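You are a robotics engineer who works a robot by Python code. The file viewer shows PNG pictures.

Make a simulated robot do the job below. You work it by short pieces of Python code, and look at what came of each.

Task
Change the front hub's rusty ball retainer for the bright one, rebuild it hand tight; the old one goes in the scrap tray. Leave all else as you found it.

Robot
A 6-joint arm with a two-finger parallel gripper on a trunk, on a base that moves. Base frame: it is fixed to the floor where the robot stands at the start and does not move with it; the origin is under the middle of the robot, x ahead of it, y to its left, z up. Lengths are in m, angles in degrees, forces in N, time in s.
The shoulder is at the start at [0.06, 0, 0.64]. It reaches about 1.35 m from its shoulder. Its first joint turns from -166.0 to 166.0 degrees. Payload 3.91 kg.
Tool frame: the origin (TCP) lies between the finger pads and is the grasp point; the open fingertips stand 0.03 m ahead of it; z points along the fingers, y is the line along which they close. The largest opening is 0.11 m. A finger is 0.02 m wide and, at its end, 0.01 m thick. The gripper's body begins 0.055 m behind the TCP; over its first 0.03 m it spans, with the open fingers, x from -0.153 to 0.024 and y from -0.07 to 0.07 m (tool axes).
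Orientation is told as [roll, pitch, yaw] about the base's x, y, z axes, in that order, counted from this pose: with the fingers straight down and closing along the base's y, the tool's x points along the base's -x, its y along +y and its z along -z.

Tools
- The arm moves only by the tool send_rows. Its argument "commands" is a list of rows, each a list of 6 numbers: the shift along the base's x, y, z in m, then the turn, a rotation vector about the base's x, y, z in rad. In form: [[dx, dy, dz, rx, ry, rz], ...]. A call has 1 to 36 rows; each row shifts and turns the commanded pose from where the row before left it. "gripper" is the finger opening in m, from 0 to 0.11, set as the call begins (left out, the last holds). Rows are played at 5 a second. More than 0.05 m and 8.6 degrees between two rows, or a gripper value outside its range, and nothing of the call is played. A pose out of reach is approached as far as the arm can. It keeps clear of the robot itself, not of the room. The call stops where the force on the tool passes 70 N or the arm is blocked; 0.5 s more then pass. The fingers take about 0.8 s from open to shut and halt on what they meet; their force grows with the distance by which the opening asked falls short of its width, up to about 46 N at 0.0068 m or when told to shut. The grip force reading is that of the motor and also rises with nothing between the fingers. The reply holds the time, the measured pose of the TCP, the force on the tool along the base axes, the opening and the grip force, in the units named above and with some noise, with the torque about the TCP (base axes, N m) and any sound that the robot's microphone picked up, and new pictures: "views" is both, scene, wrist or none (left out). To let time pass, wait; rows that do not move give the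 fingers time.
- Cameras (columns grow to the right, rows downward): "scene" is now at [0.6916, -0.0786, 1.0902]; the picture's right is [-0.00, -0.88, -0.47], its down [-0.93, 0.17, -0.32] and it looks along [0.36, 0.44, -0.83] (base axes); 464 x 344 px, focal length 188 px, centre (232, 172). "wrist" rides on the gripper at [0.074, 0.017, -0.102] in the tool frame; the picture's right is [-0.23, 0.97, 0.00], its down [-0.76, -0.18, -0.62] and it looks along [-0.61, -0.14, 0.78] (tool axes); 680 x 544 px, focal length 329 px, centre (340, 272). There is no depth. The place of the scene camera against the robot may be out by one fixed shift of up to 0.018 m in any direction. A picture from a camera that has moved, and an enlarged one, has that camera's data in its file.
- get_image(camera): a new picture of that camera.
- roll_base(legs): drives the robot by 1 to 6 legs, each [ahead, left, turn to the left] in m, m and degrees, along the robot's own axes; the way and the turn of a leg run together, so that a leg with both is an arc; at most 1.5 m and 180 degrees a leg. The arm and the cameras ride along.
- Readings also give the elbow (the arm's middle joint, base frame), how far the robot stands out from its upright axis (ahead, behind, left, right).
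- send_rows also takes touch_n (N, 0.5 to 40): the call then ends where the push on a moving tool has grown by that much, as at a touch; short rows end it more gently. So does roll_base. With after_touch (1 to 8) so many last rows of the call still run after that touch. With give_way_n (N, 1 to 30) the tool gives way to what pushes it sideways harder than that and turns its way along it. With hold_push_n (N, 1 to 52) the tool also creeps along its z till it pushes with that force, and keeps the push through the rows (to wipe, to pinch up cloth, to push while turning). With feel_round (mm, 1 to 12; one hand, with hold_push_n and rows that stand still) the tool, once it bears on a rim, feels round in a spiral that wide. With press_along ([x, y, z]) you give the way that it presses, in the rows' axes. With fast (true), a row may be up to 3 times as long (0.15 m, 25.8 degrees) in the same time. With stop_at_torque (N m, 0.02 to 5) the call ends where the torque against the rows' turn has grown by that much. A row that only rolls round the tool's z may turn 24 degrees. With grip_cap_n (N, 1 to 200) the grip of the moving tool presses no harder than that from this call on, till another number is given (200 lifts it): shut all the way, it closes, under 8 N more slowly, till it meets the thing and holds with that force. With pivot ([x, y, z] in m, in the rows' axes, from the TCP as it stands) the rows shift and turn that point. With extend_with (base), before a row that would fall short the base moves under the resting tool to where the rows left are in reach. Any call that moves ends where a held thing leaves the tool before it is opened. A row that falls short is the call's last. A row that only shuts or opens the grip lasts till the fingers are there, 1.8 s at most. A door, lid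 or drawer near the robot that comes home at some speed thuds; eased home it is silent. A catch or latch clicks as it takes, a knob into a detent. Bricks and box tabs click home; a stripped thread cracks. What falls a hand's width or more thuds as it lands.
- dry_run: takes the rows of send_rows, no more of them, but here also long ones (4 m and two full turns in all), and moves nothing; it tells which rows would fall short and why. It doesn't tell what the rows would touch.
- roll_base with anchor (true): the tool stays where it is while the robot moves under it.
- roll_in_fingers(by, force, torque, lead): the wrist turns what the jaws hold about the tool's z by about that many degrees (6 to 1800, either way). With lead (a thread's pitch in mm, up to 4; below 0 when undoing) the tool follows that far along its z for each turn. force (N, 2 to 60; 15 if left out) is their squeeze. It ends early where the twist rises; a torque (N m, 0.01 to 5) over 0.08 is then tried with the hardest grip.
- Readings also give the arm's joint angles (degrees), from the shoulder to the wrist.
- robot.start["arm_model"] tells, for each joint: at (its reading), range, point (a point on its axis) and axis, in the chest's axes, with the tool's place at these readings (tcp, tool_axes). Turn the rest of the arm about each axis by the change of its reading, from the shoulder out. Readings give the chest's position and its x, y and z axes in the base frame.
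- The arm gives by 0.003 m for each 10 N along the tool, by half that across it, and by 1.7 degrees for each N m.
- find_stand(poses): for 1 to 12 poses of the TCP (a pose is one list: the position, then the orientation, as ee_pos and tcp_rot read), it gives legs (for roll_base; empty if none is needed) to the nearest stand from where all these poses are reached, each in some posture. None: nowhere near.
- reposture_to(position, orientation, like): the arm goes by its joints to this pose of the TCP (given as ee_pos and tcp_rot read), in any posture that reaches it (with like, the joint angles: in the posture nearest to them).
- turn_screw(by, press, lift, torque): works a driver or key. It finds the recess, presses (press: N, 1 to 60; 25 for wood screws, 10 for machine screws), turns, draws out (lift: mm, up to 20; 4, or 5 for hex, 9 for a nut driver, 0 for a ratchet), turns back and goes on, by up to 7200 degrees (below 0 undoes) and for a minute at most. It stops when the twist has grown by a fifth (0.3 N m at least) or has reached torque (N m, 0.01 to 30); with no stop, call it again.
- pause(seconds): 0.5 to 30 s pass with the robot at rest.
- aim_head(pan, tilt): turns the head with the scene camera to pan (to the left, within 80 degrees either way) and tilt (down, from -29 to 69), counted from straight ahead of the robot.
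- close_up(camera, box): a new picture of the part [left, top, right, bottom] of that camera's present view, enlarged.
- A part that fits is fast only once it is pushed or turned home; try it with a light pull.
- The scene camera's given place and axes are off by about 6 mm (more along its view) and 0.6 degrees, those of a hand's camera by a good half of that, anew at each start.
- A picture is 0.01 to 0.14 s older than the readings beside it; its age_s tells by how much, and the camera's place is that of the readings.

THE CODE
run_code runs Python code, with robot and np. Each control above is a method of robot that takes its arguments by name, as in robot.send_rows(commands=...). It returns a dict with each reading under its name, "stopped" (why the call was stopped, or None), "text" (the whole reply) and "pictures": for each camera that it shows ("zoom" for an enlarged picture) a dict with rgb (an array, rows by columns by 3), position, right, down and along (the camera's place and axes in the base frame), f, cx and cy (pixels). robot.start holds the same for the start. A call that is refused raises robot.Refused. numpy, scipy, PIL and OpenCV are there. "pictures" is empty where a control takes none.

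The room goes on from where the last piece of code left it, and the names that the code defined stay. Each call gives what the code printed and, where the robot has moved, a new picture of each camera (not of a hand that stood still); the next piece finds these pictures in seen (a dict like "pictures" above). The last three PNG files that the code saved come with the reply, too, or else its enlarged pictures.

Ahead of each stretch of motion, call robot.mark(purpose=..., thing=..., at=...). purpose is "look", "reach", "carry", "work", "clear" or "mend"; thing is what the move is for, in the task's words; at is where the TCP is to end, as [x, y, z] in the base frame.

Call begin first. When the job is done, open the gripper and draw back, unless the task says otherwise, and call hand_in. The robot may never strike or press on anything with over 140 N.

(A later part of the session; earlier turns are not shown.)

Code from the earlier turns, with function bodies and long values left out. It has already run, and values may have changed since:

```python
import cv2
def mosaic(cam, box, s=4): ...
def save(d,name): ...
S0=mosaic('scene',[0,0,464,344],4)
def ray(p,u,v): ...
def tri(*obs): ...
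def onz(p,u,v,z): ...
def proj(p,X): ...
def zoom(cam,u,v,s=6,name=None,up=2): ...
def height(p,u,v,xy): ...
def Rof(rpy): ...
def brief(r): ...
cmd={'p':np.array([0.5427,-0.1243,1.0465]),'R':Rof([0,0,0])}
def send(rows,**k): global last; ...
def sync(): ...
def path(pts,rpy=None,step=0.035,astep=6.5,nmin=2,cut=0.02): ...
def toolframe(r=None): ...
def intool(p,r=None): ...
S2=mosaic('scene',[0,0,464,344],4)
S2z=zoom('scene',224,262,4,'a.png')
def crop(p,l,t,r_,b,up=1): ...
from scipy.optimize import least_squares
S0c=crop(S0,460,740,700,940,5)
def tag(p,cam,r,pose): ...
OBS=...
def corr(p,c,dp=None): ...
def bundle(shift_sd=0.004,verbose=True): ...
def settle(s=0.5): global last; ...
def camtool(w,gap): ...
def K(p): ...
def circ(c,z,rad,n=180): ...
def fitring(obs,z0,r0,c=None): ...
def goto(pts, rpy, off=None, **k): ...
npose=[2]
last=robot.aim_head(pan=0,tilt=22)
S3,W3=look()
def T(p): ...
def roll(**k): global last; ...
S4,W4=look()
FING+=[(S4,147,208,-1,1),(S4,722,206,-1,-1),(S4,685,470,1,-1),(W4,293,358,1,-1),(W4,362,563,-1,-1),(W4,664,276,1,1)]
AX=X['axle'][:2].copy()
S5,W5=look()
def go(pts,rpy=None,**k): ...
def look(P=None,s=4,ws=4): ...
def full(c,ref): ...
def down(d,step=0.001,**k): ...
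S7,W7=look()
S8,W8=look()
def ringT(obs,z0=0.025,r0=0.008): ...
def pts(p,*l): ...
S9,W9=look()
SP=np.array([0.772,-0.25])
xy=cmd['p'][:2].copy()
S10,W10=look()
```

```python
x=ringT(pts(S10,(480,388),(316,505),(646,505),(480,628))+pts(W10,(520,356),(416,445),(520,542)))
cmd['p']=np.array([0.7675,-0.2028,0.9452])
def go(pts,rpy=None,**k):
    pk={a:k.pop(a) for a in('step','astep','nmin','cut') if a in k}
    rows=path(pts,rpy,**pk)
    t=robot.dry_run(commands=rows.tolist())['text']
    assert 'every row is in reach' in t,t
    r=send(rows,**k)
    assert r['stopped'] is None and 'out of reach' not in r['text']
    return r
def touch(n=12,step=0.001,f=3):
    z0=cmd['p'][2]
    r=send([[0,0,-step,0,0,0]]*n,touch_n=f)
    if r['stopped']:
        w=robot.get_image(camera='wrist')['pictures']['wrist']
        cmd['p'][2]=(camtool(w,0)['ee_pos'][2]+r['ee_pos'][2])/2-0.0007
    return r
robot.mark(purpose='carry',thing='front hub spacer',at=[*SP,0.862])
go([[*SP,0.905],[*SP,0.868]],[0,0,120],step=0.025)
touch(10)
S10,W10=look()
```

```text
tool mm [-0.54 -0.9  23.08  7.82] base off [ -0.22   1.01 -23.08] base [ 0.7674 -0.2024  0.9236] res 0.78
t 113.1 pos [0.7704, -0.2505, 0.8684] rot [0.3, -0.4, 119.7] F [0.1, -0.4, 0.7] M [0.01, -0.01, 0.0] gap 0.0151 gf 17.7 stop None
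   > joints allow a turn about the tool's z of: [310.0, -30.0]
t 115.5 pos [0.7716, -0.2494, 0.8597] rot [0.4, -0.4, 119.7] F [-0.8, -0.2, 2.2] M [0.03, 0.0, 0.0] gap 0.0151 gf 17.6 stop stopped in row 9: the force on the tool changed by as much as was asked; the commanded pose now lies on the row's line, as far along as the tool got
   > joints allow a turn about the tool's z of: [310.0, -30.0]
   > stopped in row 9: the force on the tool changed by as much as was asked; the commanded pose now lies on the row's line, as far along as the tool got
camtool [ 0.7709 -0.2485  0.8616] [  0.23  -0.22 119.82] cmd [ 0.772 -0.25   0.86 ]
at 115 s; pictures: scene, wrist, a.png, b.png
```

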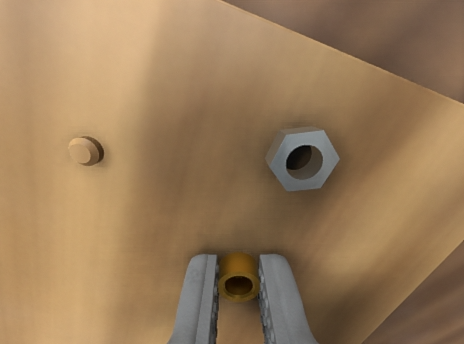

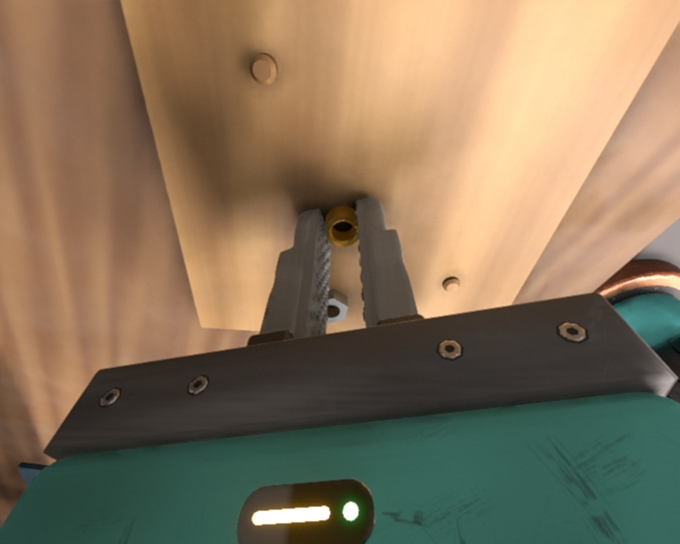

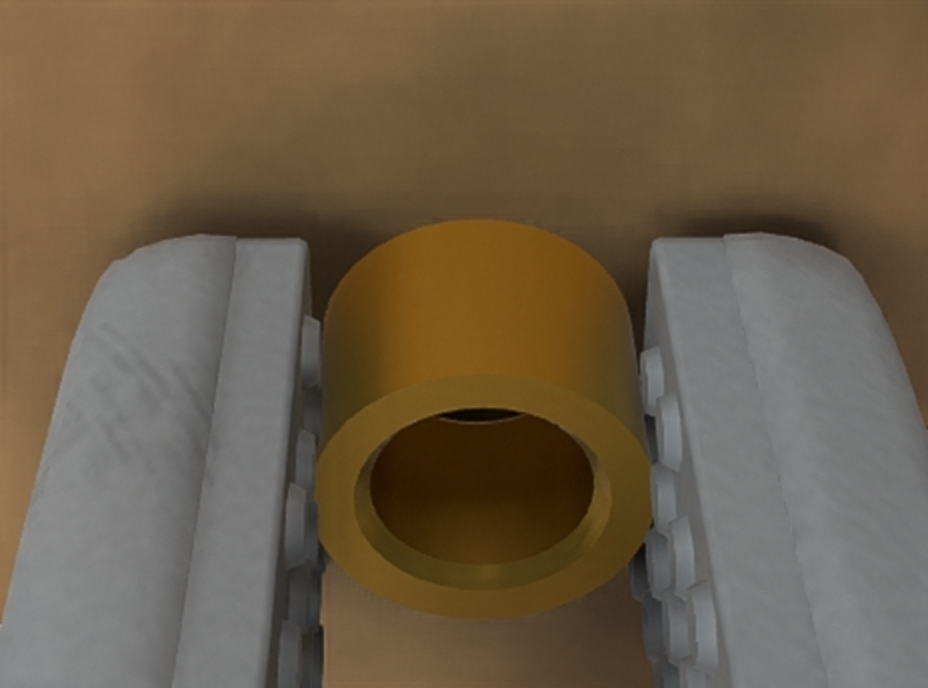

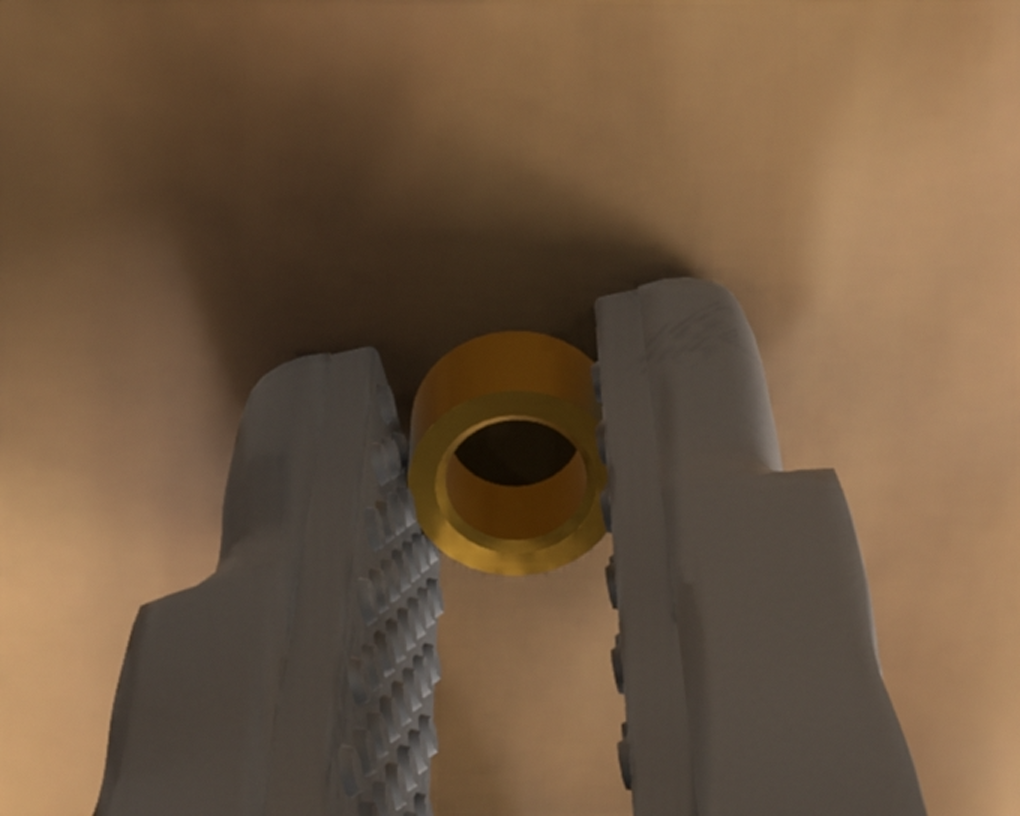

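```python
for s_,w_ in((S3,W3),(S4,W4),(S5,W5),(S7,W7),(S8,W8),(S9,W9),(S10,W10)):
    d=intool(s_,s_['r']);e=intool(w_,w_['r']);print(d['position'].round(4),d['along'].round(4),e['position'].round(4),s_['cx'],s_['cy'],s_['f'],w_['cx'],w_['cy'],w_['f'])
x=ringT(pts(S10,(484,374),(314,495),(654,495),(484,619))+pts(W10,(512,390),(409,480),(512,576)))
```

```text
[-0.066  -0.0006 -0.0144] [3.713e-01 5.000e-04 9.285e-01] [ 0.0744  0.017  -0.1012] 540.8 -611.2 1503.2 499.20000000000005 705.0 1975.1999999999998
[-0.0656  0.0009 -0.0139] [0.3708 0.0023 0.9288] [ 0.0744  0.017  -0.1012] 293.6 -489.6 1503.2 489.59999999999997 718.8 1975.1999999999998
[-0.0659  0.001  -0.0148] [3.694e-01 8.000e-04 9.293e-01] [ 0.0744  0.017  -0.1012] 354.4 -470.4 1503.2 477.59999999999997 702.0 1975.1999999999998
[-0.0646  0.0007 -0.0141] [0.373  0.0024 0.9279] [ 0.0744  0.017  -0.1012] 352.0 -478.4 1503.2 483.0 711.5999999999999 1975.1999999999998
[-0.0645 -0.0003 -0.0145] [ 3.716e-01 -3.000e-04  9.284e-01] [ 0.0744  0.017  -0.1012] 342.4 -454.4 1503.2 505.20000000000005 711.0 1975.1999999999998
[-0.0659 -0.     -0.0137] [3.713e-01 6.000e-04 9.285e-01] [ 0.0744  0.017  -0.1012] 338.4 -475.2 1503.2 505.79999999999995 719.4000000000001 1975.1999999999998
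[-0.0645  0.0001 -0.0145] [0.3708 0.0012 0.9287] [ 0.0744  0.017  -0.1012] 427.2 -421.6 1503.2 498.0 725.4000000000001 1975.1999999999998
tool mm [-0.08 -0.49 22.36  7.81] base off [  0.27   0.34 -22.36] base [ 0.7712 -0.2482  0.8393] res 0.49
at 115 s; pictures: none, as the robot has not moved
```

```python
a=np.radians(21.8)
SPOS=np.array([-0.0653,0,-0.0143]);SM=np.array([[0,-1,0],[np.cos(a),0,-np.sin(a)],[np.sin(a),0,np.cos(a)]]).T
def rigid(s_):
    t,R=toolframe(s_['r']);s_['position']=t+R@SPOS;s_['right'],s_['down'],s_['along']=(R@SM).T;return s_
for s_ in(S3,S4,S5,S7,S8,S9,S10):rigid(s_)
for p in(S0,S0c):p['pose']=100
for p in(S2,S2z):p['pose']=102
FING=[f for f in FING if f[0] is not S2]+[(S10,306,238,-1,1),(S10,652,239,-1,-1),(W10,374,346,1,-1),(W10,594,298,1,1)]
OBS['n5a']=[(S5,506,328),(W5,523,555)];OBS['n5b']=[(S5,493,624),(W5,463,334)]
CAL,X=bundle(0.008)
x=ringT(pts(S10,(484,374),(314,495),(654,495),(484,619))+pts(W10,(512,390),(409,480),(512,576)))
def look(P=None,s=4,ws=4,zt=0.03):
    npose[0]+=1
    w=dict(robot.get_image(camera='wrist')['pictures']['wrist']);q=camtool(w,last['finger_gap'])
    tag(w,'wrist',q,npose[0]);sc=rigid(tag(dict(robot.get_image(camera='scene')['pictures']['scene']),'scene',q,npose[0]))
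    if P is None:
        t,R=toolframe(q);P=t+R@[0,0,zt]
    A=rigid(tag(zoom('scene',*proj(K(sc),P),s,'a.png',up=2),'scene',q,npose[0]))
    B=tag(zoom('wrist',*proj(K(w),P),ws,'b.png',up=1.5),'wrist',q,npose[0])
    A['full']=sc;B['full']=w
    print('camtool',q['ee_pos'].round(4),q['tcp_rot'].round(2),'cmd',cmd['p'].round(4))
    return A,B
SPPOSE=cmd['p'].copy()
robot.mark(purpose='clear',thing='front hub spacer',at=[*SP,0.89])
send([[0]*6],gripper=0.031)
robot.mark(purpose='reach',thing='front hub cone',at=[*AX,0.976])
AXc=np.array([0.7311,0.1085])
go([[*SP,0.94],[0.735,-0.05,1.03],[*AXc,1.04],[*AXc,0.9755]],[0,0,-23],step=0.03,astep=8,cut=0.022)
S11,W11=look(s=3)
```

```text
A scene 100 [-2.1 -0.1]
D scene 100 [1.9 1.4]
D wrist 2 [0.4 1.7]
peg2 wrist 0 [-1.6  0.4]
finger wrist 0 [ 0.1 -1.7]
finger wrist 0 [-0.3 -2.9]
finger scene 3 [0.6 2.8]
finger scene 4 [0.7 1.9]
cost 37.67830257717188 134
[[-1.2, -1.1, -18.7], [3.5, 0.3, 4.3], [-0.3, -0.1, -1.2], [-0.0, -4.9, 0.5], [2.6, -7.1, -5.7], [-0.5, 0.9, 0.1]]
[0.2 0.4 0.7 2.7 2.1 1.7 0.3 0.7 0.8 2.6 1.8 1.7 0.1 0.1 1.1 0.1 0.1 1. ]
A [0.6626 0.0736 0.8504]
B [0.7086 0.1827 0.8494]
C [0.7993 0.1444 0.8493]
D [0.7532 0.0359 0.8516]
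nf [0.7397 0.1052 0.9712]
nfr [0.7319 0.0993 0.9713]
nnr [0.7226 0.1033 0.9712]
nfl [0.7384 0.115  0.9712]
nnl [0.7294 0.1188 0.9713]
nn [0.7217 0.1128 0.9713]
axle [0.7306 0.1091 0.9767]
bnl [ 0.6571 -0.1874  0.8294]
bfl [ 0.8321 -0.1549  0.8286]
bnr [ 0.709  -0.46    0.8299]
peg1 [ 0.7046 -0.2286  0.8333]
peg2 [ 0.8149 -0.2996  0.8347]
post [ 0.7379 -0.4045  0.8411]
pb [0.7701 0.2079 0.8282]
pb2 [0.6615 0.2173 0.8288]
m1 [0.7215 0.1131 0.9723]
m2 [0.7294 0.1188 0.9723]
m3 [0.7387 0.1149 0.9721]
m4 [0.7227 0.1033 0.9722]
m5 [0.7317 0.0993 0.9722]
n5a [0.7225 0.1131 0.9799]
n5b [0.7406 0.1052 0.98  ]
tool mm [-5.300e-01  1.000e-02  2.322e+01  7.970e+00] base off [ -0.39   0.49 -23.22] base [ 0.7705 -0.248   0.8384] res 0.13
t 116.0 pos [0.7715, -0.2504, 0.8593] rot [0.4, -0.5, 119.7] F [-0.7, -0.7, -0.3] M [0.01, -0.01, 0.01] gap 0.031 gf 0.1 stop None
   > mean force: [-0.29, -0.06, 0.5]
   > joints allow a turn about the tool's z of: [310.0, -30.0]
t 122.8 pos [0.7309, 0.1086, 0.9783] rot [0.1, 0.0, -23.4] F [0.3, -0.4, 0.5] M [0.01, -0.04, -0.01] gap 0.031 gf 0.1 stop None
   > joints allow a turn about the tool's z of: [140.0, -200.0]
camtool [0.7311 0.109  0.978 ] [  0.05   0.13 -23.4 ] cmd [0.7311 0.1085 0.9755]
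at 123 s; pictures: scene, wrist, a.png, b.png
```

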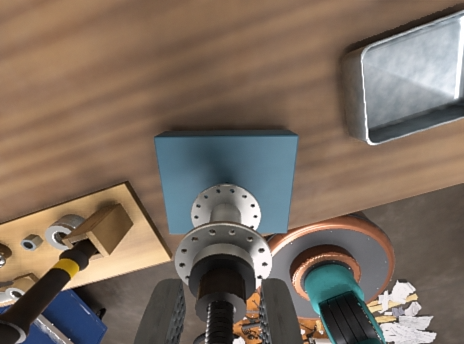

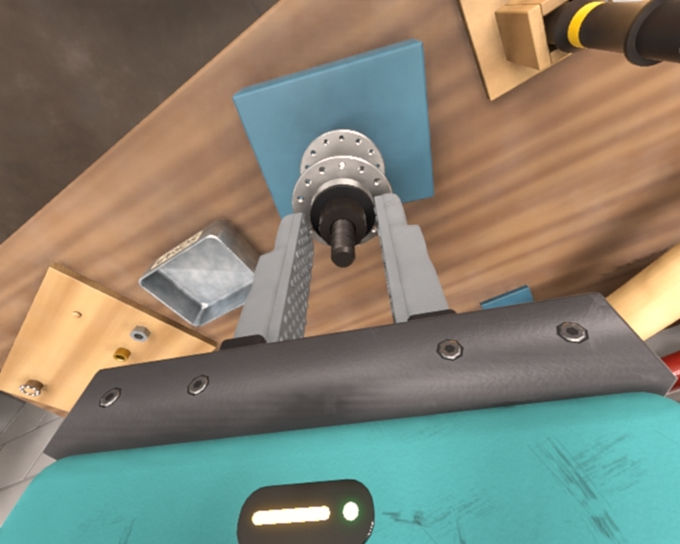

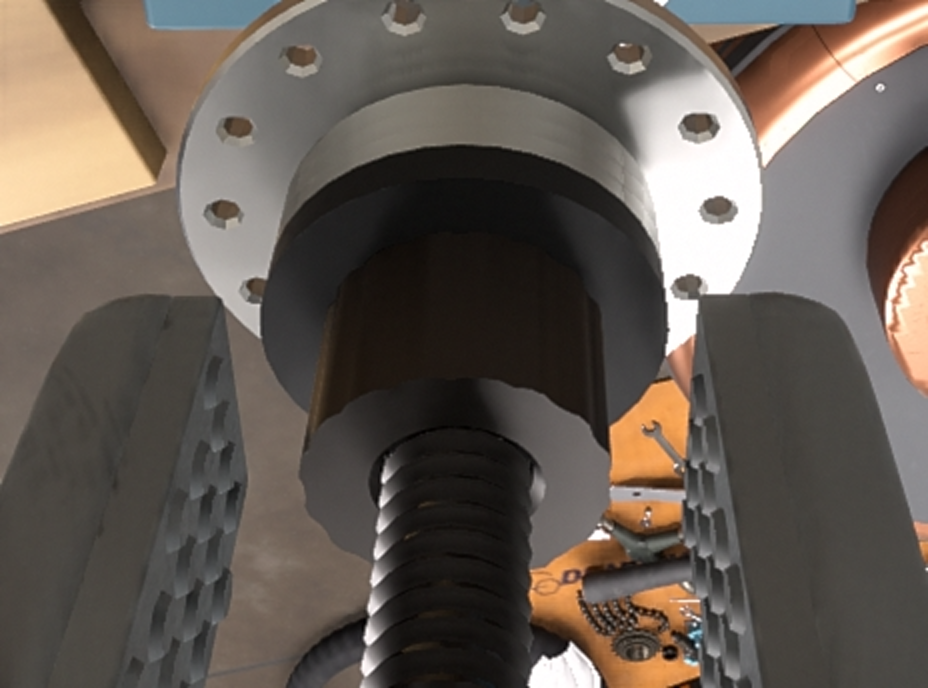

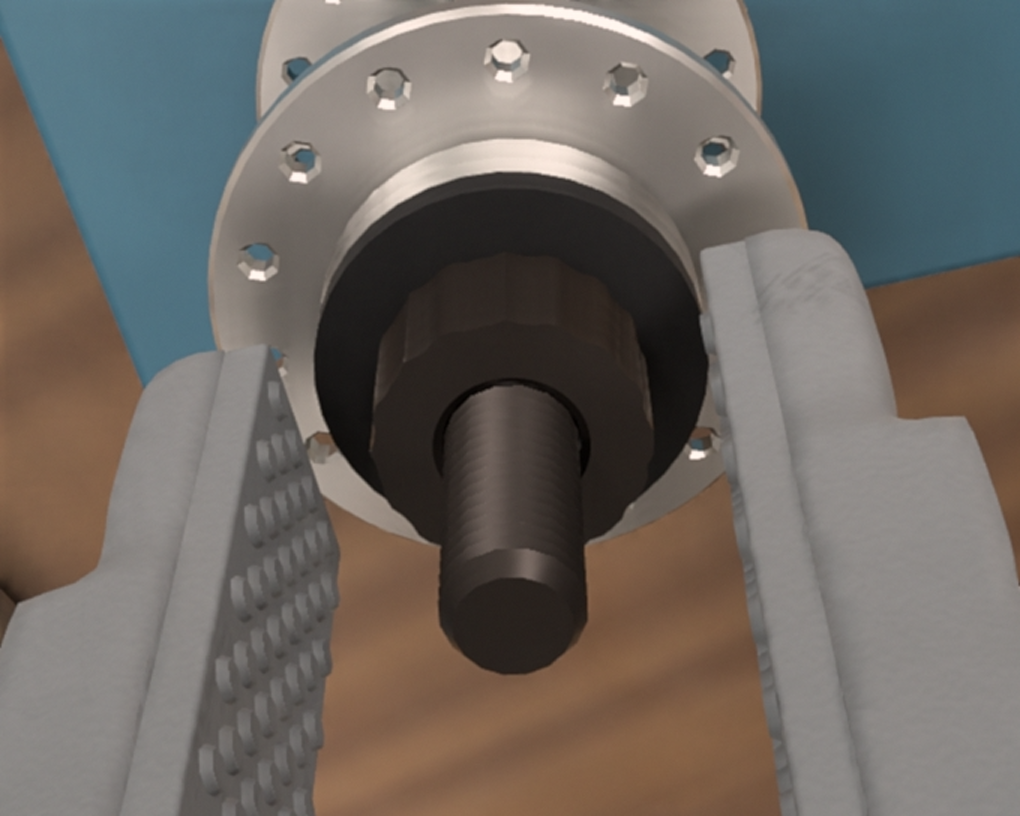

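```python
print('cone top');x=ringT(pts(S11,(462,378),(301,470),(610,470),(365,560),(545,560))+pts(W11,(512,322),(371,440),(654,440),(430,540),(600,533)),0.023,0.01)
print('cap top');x=ringT(pts(S11,(466,177),(262,325),(667,325),(308,412),(612,420))+pts(W11,(510,187),(315,360),(707,360),(378,490),(652,482)),0.034,0.015)
print('axle top');x=ringT(pts(W11,(513,577),(513,675),(456,626),(571,626)),0.001,0.0035)
o,d=ray(T(W11),513.5,626);print([(o+d*(z-o[2])/d[2]).round(4) for z in(0,0.001,0.002)])
```

```text
cone top
tool mm [ 0.28  0.24 23.87 10.29] base off [ -0.2    0.37 -23.87] base [0.7309 0.1093 0.9541] res 0.26
cap top
tool mm [ 0.36  0.2  34.94 15.34] base off [ -0.31   0.38 -34.94] base [0.7308 0.1093 0.9431] res 0.13
axle top
tool mm [  75.24   16.89 -102.12    0.  ] base off [-62.17  45.2  102.31] base [0.669  0.1541 1.0803] res 0.0
[array([0.0014, 0.0004, 0.    ]), array([0.0007, 0.0003, 0.001 ]), array([-0.    ,  0.0001,  0.002 ])]
at 123 s; pictures: none, as the robot has not moved
```

```python
send([[-0.0002,0.00035,-0.0025,0,0,0]],gripper=0.027,grip_cap_n=200)
CONE0=cmd['p'].copy()
robot.mark(purpose='work',thing='front hub cone',at=[*AX,0.981])
roll(by=-1800,force=18,torque=1.0,lead=-1.0)
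S12,W12=look(s=3)
```

```text
t 123.5 pos [0.7306, 0.1086, 0.9748] rot [0.1, 0.0, -23.4] F [0.1, 0.5, 0.3] M [0.02, 0.01, 0.03] gap 0.0271 gf 0.1 stop None
   > joints allow a turn about the tool's z of: [140.0, -200.0]
t 184.9 pos [0.7313, 0.1073, 0.9806] rot [-0.8, -0.1, 156.9] F [-0.8, -0.7, 1.1] M [0.01, 0.01, 0.0] gap 0.0322 gf 0.1 stop None
   > mean force: [-0.04, 0.16, -1.41]
   > fingers rolled: -1440.0
   > strokes: 9
[-8.9, 7.8, 0.0, 90.4, 0.8, 81.4, -148.1]
camtool [0.7313 0.1081 0.9817] [-8.4000e-01 -1.0000e-01  1.5694e+02] cmd [0.7309 0.1088 0.973 ]
at 185 s; pictures: scene, wrist, a.png, b.png
```

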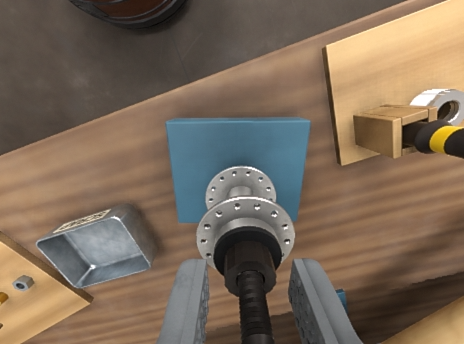

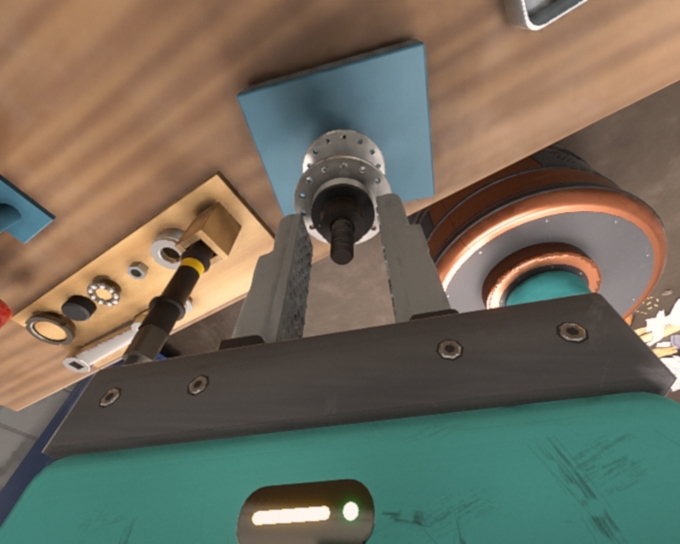

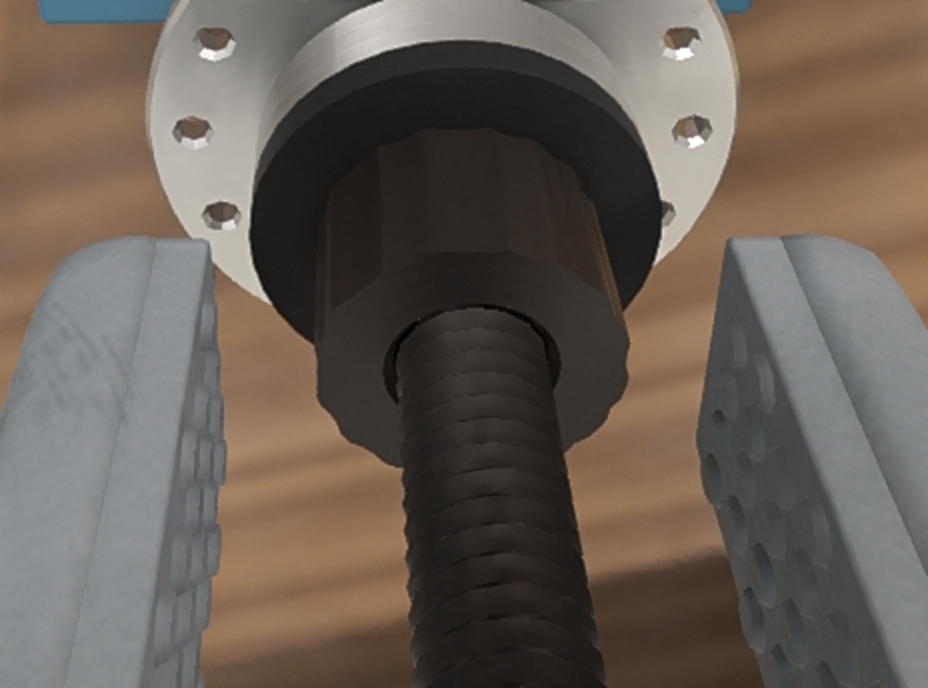

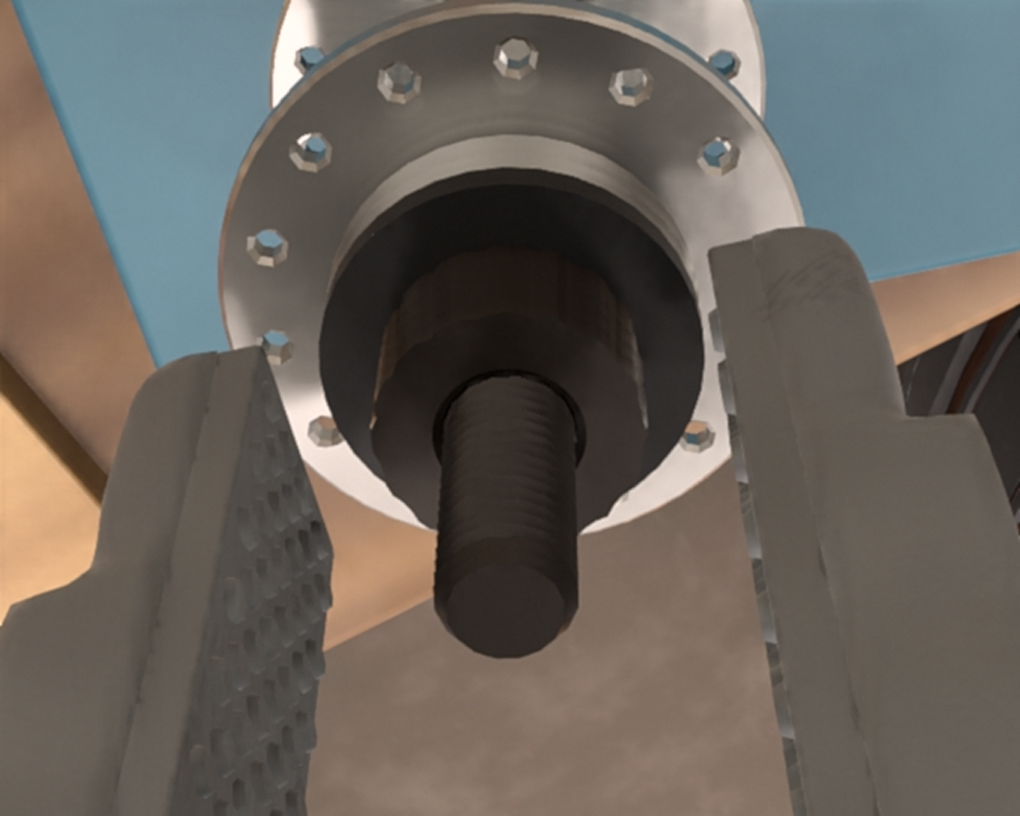

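```python
print('cone top');x=ringT(pts(S12,(465,251),(314,355),(630,355),(385,462),(575,443))+pts(W12,(512,313),(369,435),(650,430),(425,524),(595,521)),0.026,0.01)
print('cap top');x=ringT(pts(S12,(455,67),(250,225),(661,215),(310,338),(625,308))+pts(W12,(512,182),(319,350),(703,350),(380,482),(645,478)),0.036,0.015)
def gam(p,g=0.5):return (255*(p['rgb']/255.)**g).astype(np.uint8)
save(gam(S11),'a.png');save(gam(S12),'b.png')
print(last['text'])
```

```text
cone top
tool mm [-0.85 -0.23 27.43 10.41] base off [ -0.58   0.93 -27.43] base [0.7308 0.109  0.9543] res 0.29
cap top
tool mm [-0.99 -0.09 38.47 15.41] base off [ -0.72   1.02 -38.46] base [0.7306 0.1091 0.9432] res 0.19
clock: 184.9
ee_pos: [0.7313, 0.1073, 0.9806]
tcp_rot: [-0.8, -0.1, 156.9]
contact_force: [-0.8, -0.7, 1.1]
mean force: [-0.04, 0.16, -1.41]
moment: [0.01, 0.01, 0.0]
finger_gap: 0.0322
gripper_force: 0.1
joint angles: [-8.9, 7.8, 0.0, 90.4, 0.8, 81.4, -148.1]
elbow: [0.1843, 0.0181, 1.2231]
robot x, y, heading: [-0.0015, -0.0015, 0.0]
stands out: [0.818, 0.305, 0.305, 0.305]
chest position: [0.0609, -0.0005, 0.6397]
chest axes: [[1.0, 0.0, -0.0037], [0.0, 1.0, -0.0004], [0.0037, 0.0004, 1.0]]
head pan, tilt: [0.0, 21.9]
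fingers rolled: -1440.0
strokes: 9
at 185 s; pictures: a.png, b.png
```

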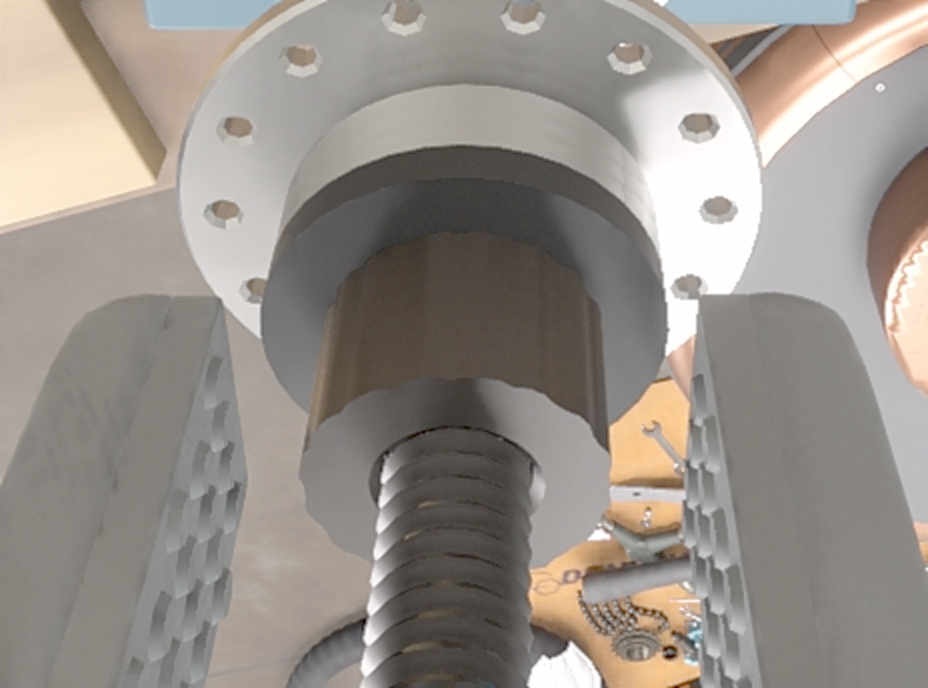

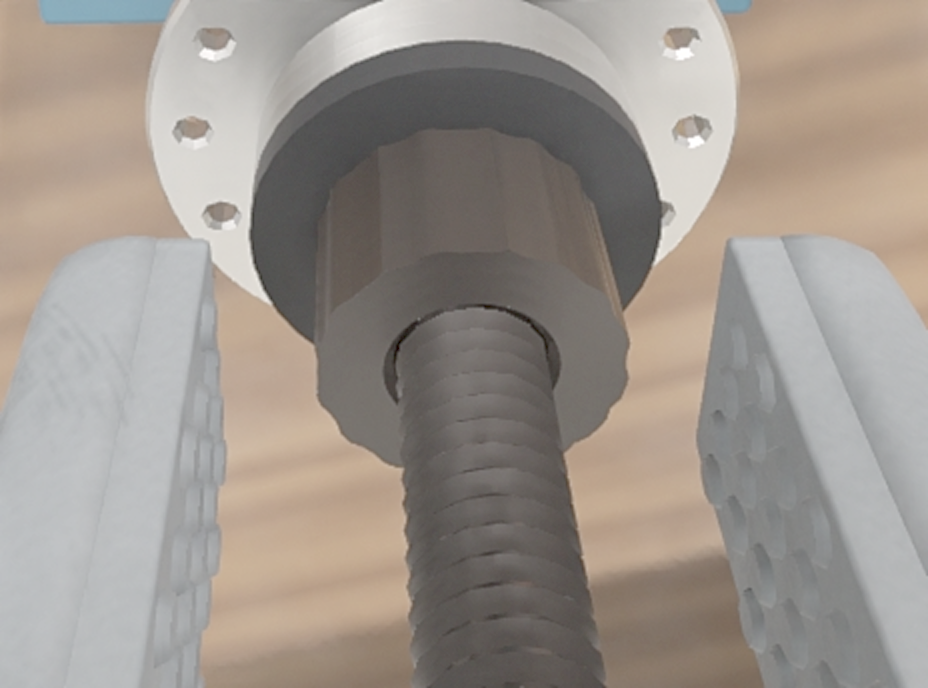

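```python
cmd['p']=np.array([0.7313,0.1081,0.9817]);cmd['R']=Rof([-0.82,-0.1,156.9])
robot.mark(purpose='work',thing='front hub cone',at=[*AX,0.975])
def spin(deg,dp=(0,0,0),rpy=None,maxa=22,pre=0,post=0,**k):
    # roll about the tool's own axis (deg>0 = anticlockwise from above)
    n=int(np.ceil(abs(deg)/maxa));ax=cmd['R'].apply([0,0,1])
    rows=[[0]*6]*pre+[list(np.array(dp)/n)+list(ax*np.radians(deg)/n)]*n+[[0]*6]*post
    return send(rows,**k)
go([[0.7307,0.1090,0.975]],[0,0,156.9],step=0.005)
spin(-180)
send([[0]*6],gripper=0.0)
S13,W13=look(s=3)
for i in range(3):
    spin(6,maxa=3,post=2,stop_at_torque=1.5)
S14,W14=look(s=3)
save(gam(S13),'b.png');save(gam(S14),'a.png')
```

```text
t 185.9 pos [0.7306, 0.1078, 0.9746] rot [-0.3, -0.3, 156.9] F [0.1, 0.6, 0.5] M [0.01, 0.0, -0.01] gap 0.0322 gf 0.0 stop None
   > joints allow a turn about the tool's z of: [320.0, -20.0]
t 188.3 pos [0.7304, 0.1085, 0.9736] rot [0.0, 0.2, -23.2] F [0.1, 0.1, -0.2] M [0.02, -0.02, 0.0] gap 0.0322 gf 0.0 stop None
   > joints allow a turn about the tool's z of: [140.0, -200.0]
t 188.9 pos [0.7305, 0.1081, 0.974] rot [-0.1, 0.2, -23.2] F [0.9, 0.4, -0.1] M [0.01, -0.06, 0.03] gap 0.0198 gf 46.1 stop None
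   > mean force: [-0.78, -0.18, 0.19]
   > joints allow a turn about the tool's z of: [140.0, -200.0]
camtool [0.7318 0.1094 0.9757] [ -0.15   0.31 -23.21] cmd [0.7307 0.109  0.975 ]
t 189.8 pos [0.7305, 0.1081, 0.974] rot [0.0, 0.1, -17.7] F [1.1, 0.2, 1.8] M [0.07, -0.03, -0.21] gap 0.0198 gf 45.8 stop None
   > mean force: [1.83, 0.9, 1.01]
   > joints allow a turn about the tool's z of: [140.0, -190.0]
t 190.8 pos [0.7306, 0.1081, 0.974] rot [0.0, 0.2, -11.5] F [-3.4, 2.1, 0.4] M [0.0, 0.03, -0.16] gap 0.0198 gf 45.9 stop None
   > mean force: [-2.51, 1.7, 0.53]
   > joints allow a turn about the tool's z of: [150.0, -190.0]
t 191.6 pos [0.7304, 0.1082, 0.9741] rot [0.0, 0.1, -5.4] F [0.5, 1.9, 0.8] M [-0.02, -0.04, -0.13] gap 0.0198 gf 46.3 stop None
   > mean force: [0.5, 1.74, 1.24]
   > joints allow a turn about the tool's z of: [150.0, -180.0]
camtool [0.7308 0.109  0.9749] [-0.08  0.16 -5.41] cmd [0.7307 0.109  0.975 ]
at 192 s; pictures: scene, wrist, b.png, a.png
```

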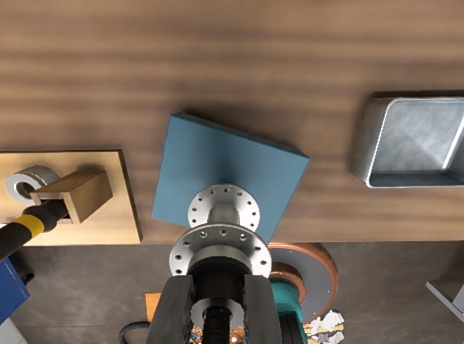

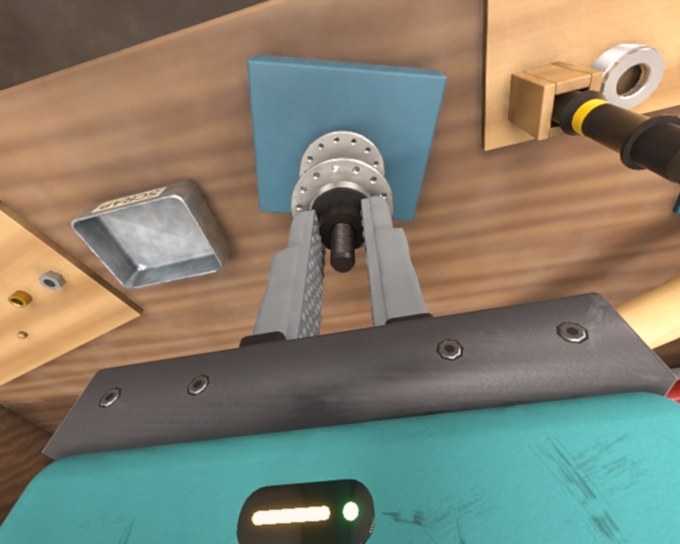

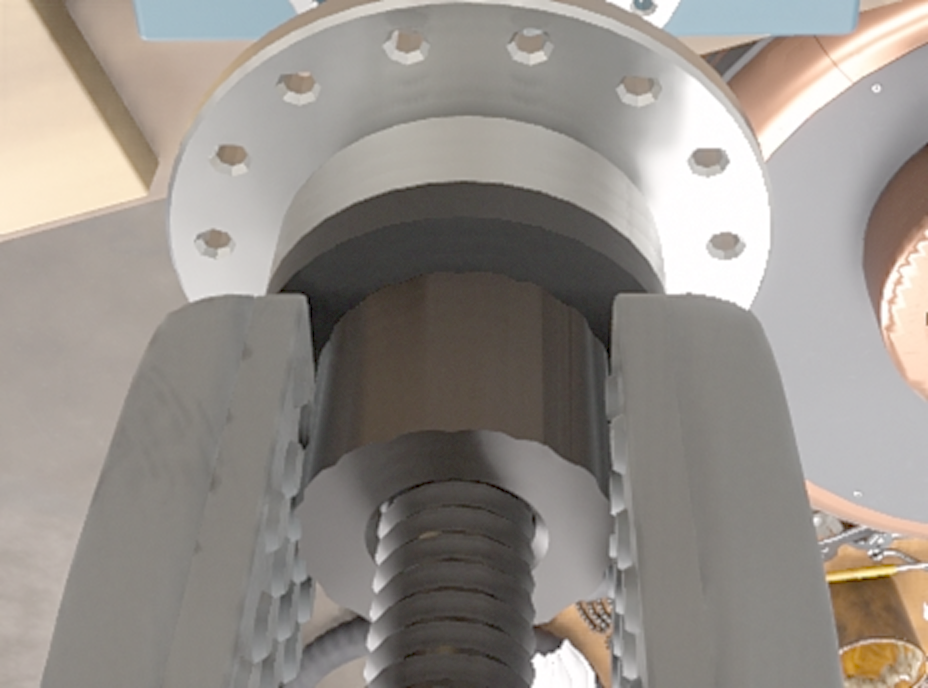

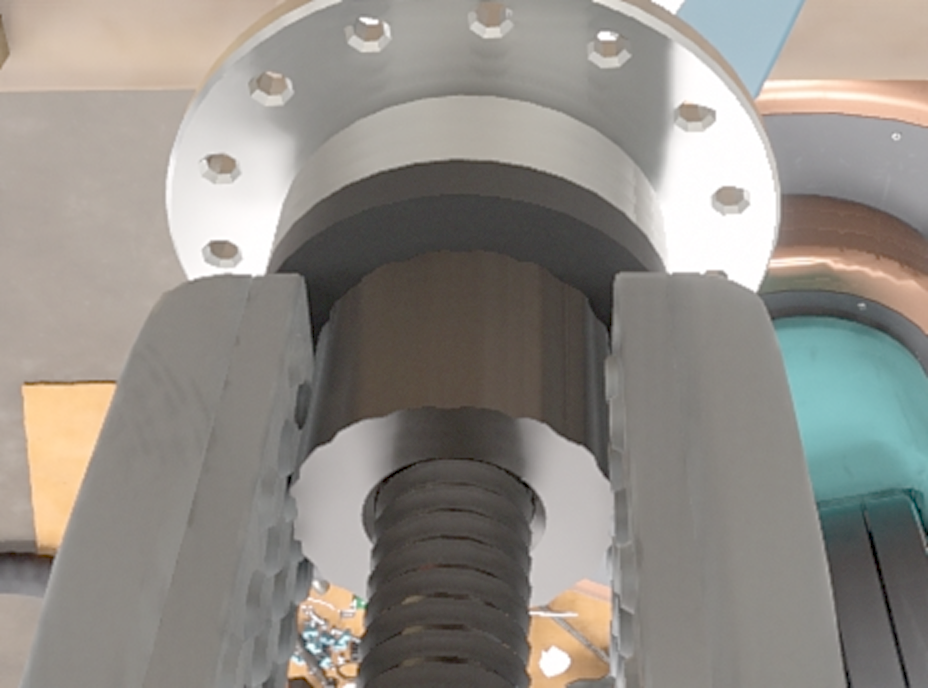

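```python
def unwrap(p,c,z,r0=0.008,r1=0.0125,side=False):
    t,R=toolframe(p['r']);yaw=np.radians(p['r']['tcp_rot'][2])
    ang=np.radians(np.arange(-110,80,0.15));C=t+R@np.array([c[0],c[1],z])
    rr=np.linspace(r0,r1,150)
    A,RR=np.meshgrid(ang,rr)
    if side: P=np.stack([C[0]+0.0103*np.cos(A),C[1]+0.0103*np.sin(A),C[2]+0.002-(RR-r0)/(r1-r0)*0.015],-1)
    else: P=np.stack([C[0]+RR*np.cos(A),C[1]+RR*np.sin(A),np.full_like(A,C[2])],-1)
    uv=proj(K(p),P.reshape(-1,3)).reshape(*A.shape,2).astype(np.float32)
    return cv2.remap(gam(p),uv[...,0],uv[...,1],cv2.INTER_LINEAR)
x13=ringT(pts(S13,(455,430),(296,535),(612,535),(360,620),(545,620))+pts(W13),0.021,0.01) if False else None
ims=[unwrap(S11,(0.00028,0.00024),0.0239),unwrap(S13,(0,0),0.0207),unwrap(S14,(0,0),0.0207)]
ims+=[unwrap(S11,(0.00028,0.00024),0.0239,side=True),unwrap(S13,(0,0),0.0207,side=True),unwrap(S14,(0,0),0.0207,side=True)]
save(np.vstack(ims),'a.png')
save(np.hstack([gam(W13)[250:650,330:700],gam(W14)[250:650,330:700],gam(W11)[220:620,330:700]]),'b.png')
```

```text
at 192 s; pictures: a.png, b.png
```

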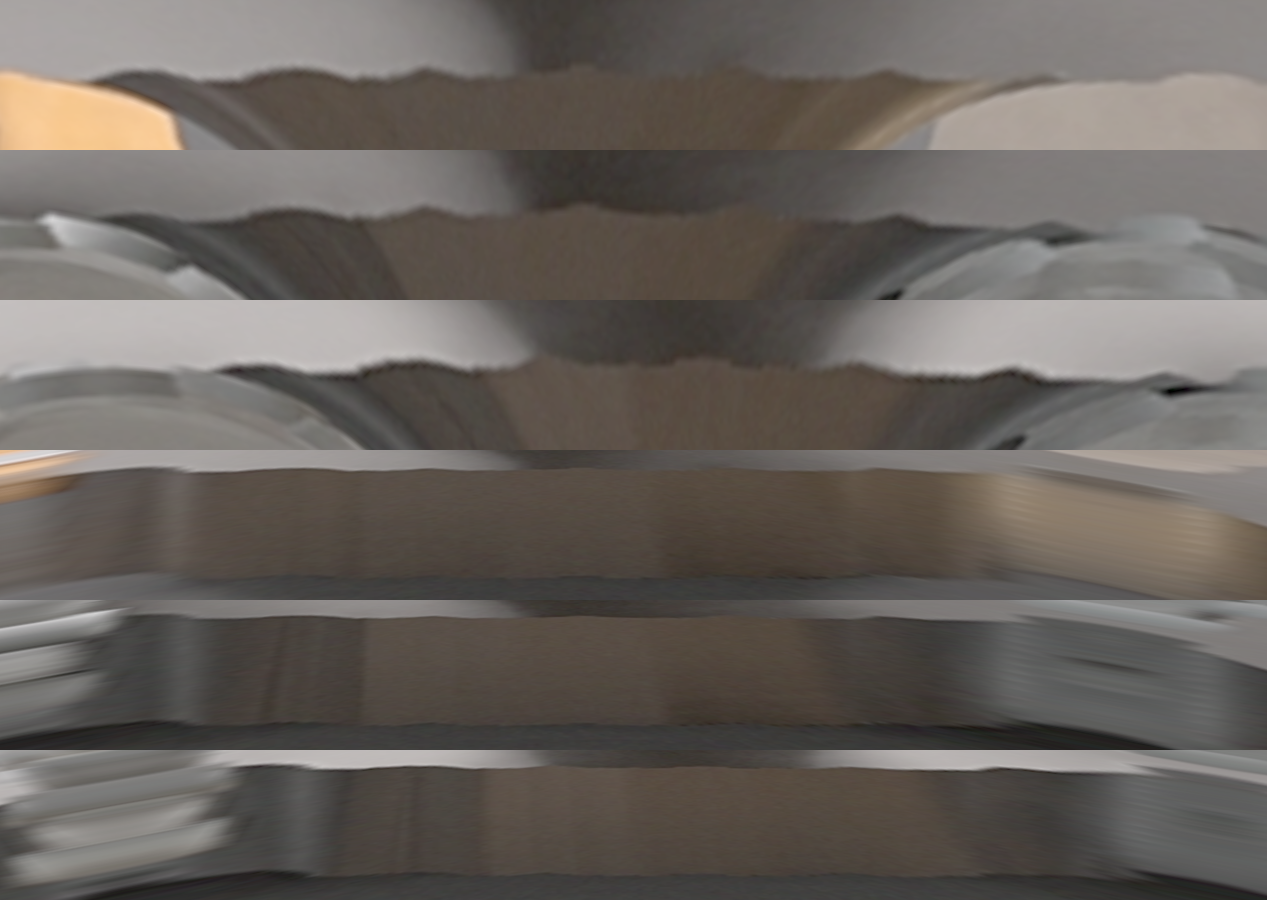

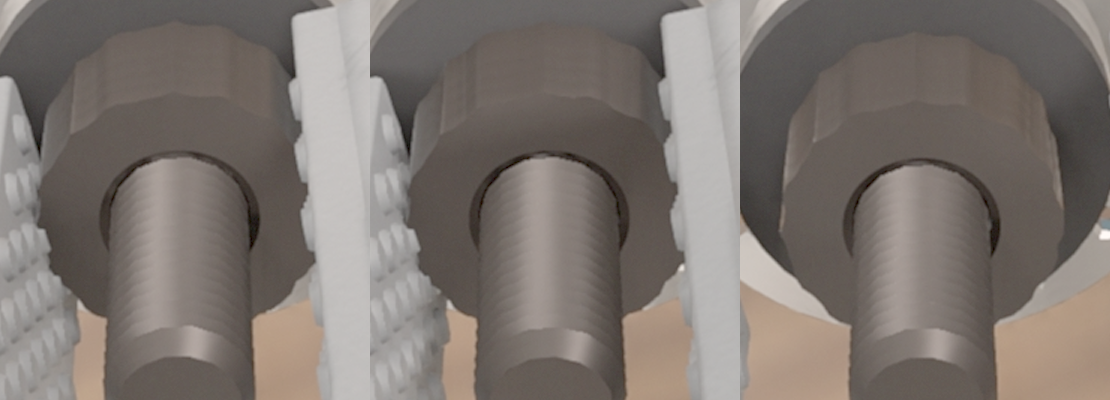

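```python
robot.mark(purpose='work',thing='front hub cone',at=[*AX,0.981])
roll(by=-1800,force=35,lead=-1.0)
S15,W15=look(s=3)
save(gam(S15),'a.png');save(gam(W15),'b.png')
```

```text
t 254.4 pos [0.73, 0.1078, 0.9785] rot [-0.1, -0.1, 154.5] F [0.3, 0.8, -0.2] M [0.01, 0.0, 0.0] gap 0.0322 gf 0.1 stop None
   > mean force: [-0.05, 0.21, -1.14]
   > fingers rolled: -1240.0
   > strokes: 8
[-9.2, 7.8, 0.0, 90.4, 0.0, 81.4, -145.5]
camtool [0.7316 0.1085 0.9813] [-1.7000e-01  1.1000e-01  1.5459e+02] cmd [0.7307 0.109  0.975 ]
at 254 s; pictures: scene, wrist, a.png, b.png
```

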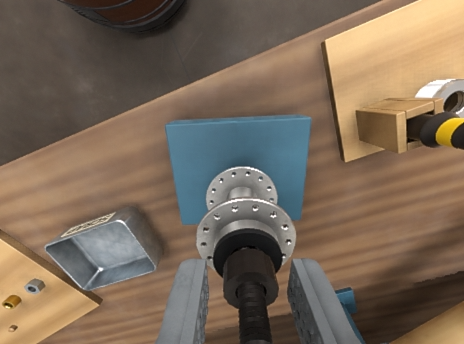

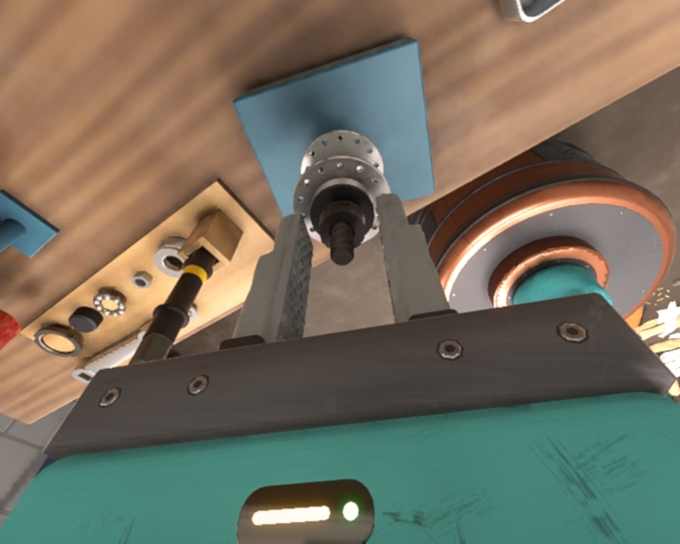

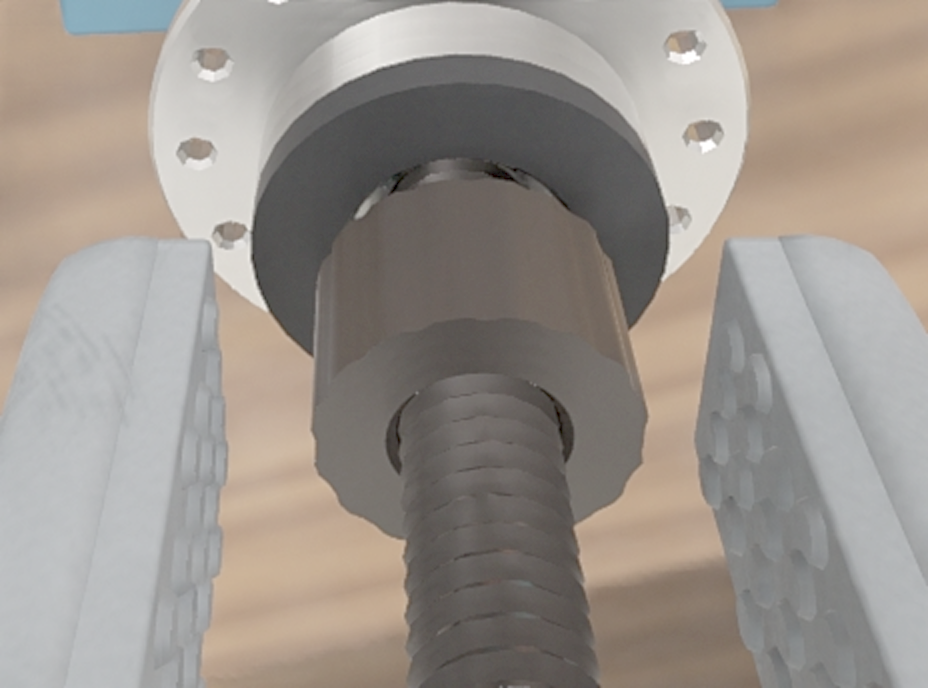

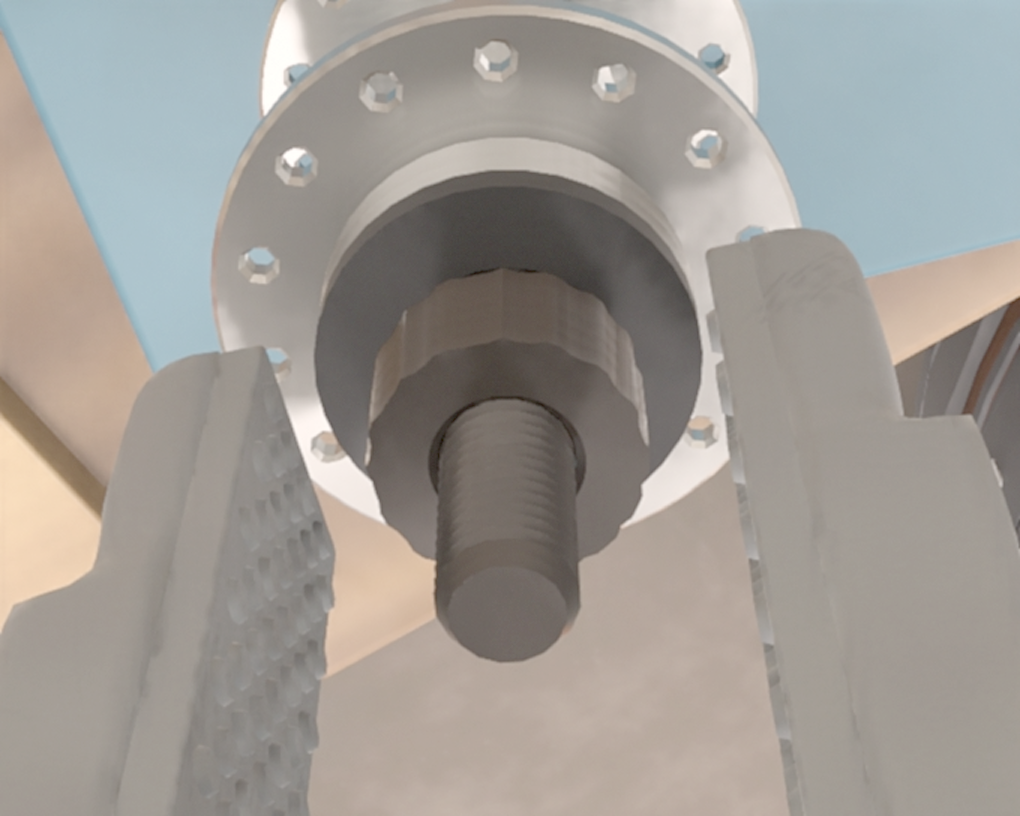

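```python
print('cone top');x=ringT(pts(S15,(475,318),(312,425),(648,425),(400,539),(580,530))+pts(W15,(508,339),(365,460),(651,460),(430,558),(590,555)),0.024,0.01)
t,R=toolframe(S15['r']);off=R@np.array([x[0],x[1],0]);dz=-(x[2]-0.021)
assert np.abs(off).max()<0.002 and abs(dz)<0.004
cmd['p']=np.array([*(AX-off[:2]),0.9805]);cmd['R']=Rof([-0.1,0,154.55])
send([[off[0],off[1],dz,0,0,0]])
roll(by=-1080,force=25,lead=-1.0)
S16,W16=look(s=3)
save(gam(S16),'a.png');save(gam(W16),'b.png')
```

```text
cone top
tool mm [-0.41 -0.36 22.8  10.44] base off [ -0.14   0.54 -22.8 ] base [0.7315 0.1091 0.9585] res 0.24
t 255.1 pos [0.7307, 0.1092, 0.9788] rot [-0.1, -0.1, 154.5] F [-0.4, -0.3, 0.2] M [0.04, 0.0, -0.01] gap 0.0322 gf 0.1 stop None
   > joints allow a turn about the tool's z of: [310.0, -20.0]
t 309.9 pos [0.7302, 0.108, 0.9855] rot [-0.2, -0.8, 155.7] F [-0.6, 0.8, -1.1] M [0.06, 0.03, 0.02] gap 0.0196 gf 23.0 stop it has come off its thread and is still held
   > fingers rolled: -901.0
   > strokes: 8
   > stopped: it has come off its thread and is still held
[-9.0, 8.0, 0.0, 89.7, 0.6, 82.6, -146.8]
camtool [0.7294 0.1095 0.9849] [ -0.26  -0.68 155.58] cmd [0.7306 0.1093 0.9787]
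at 310 s; pictures: scene, wrist, a.png, b.png
```

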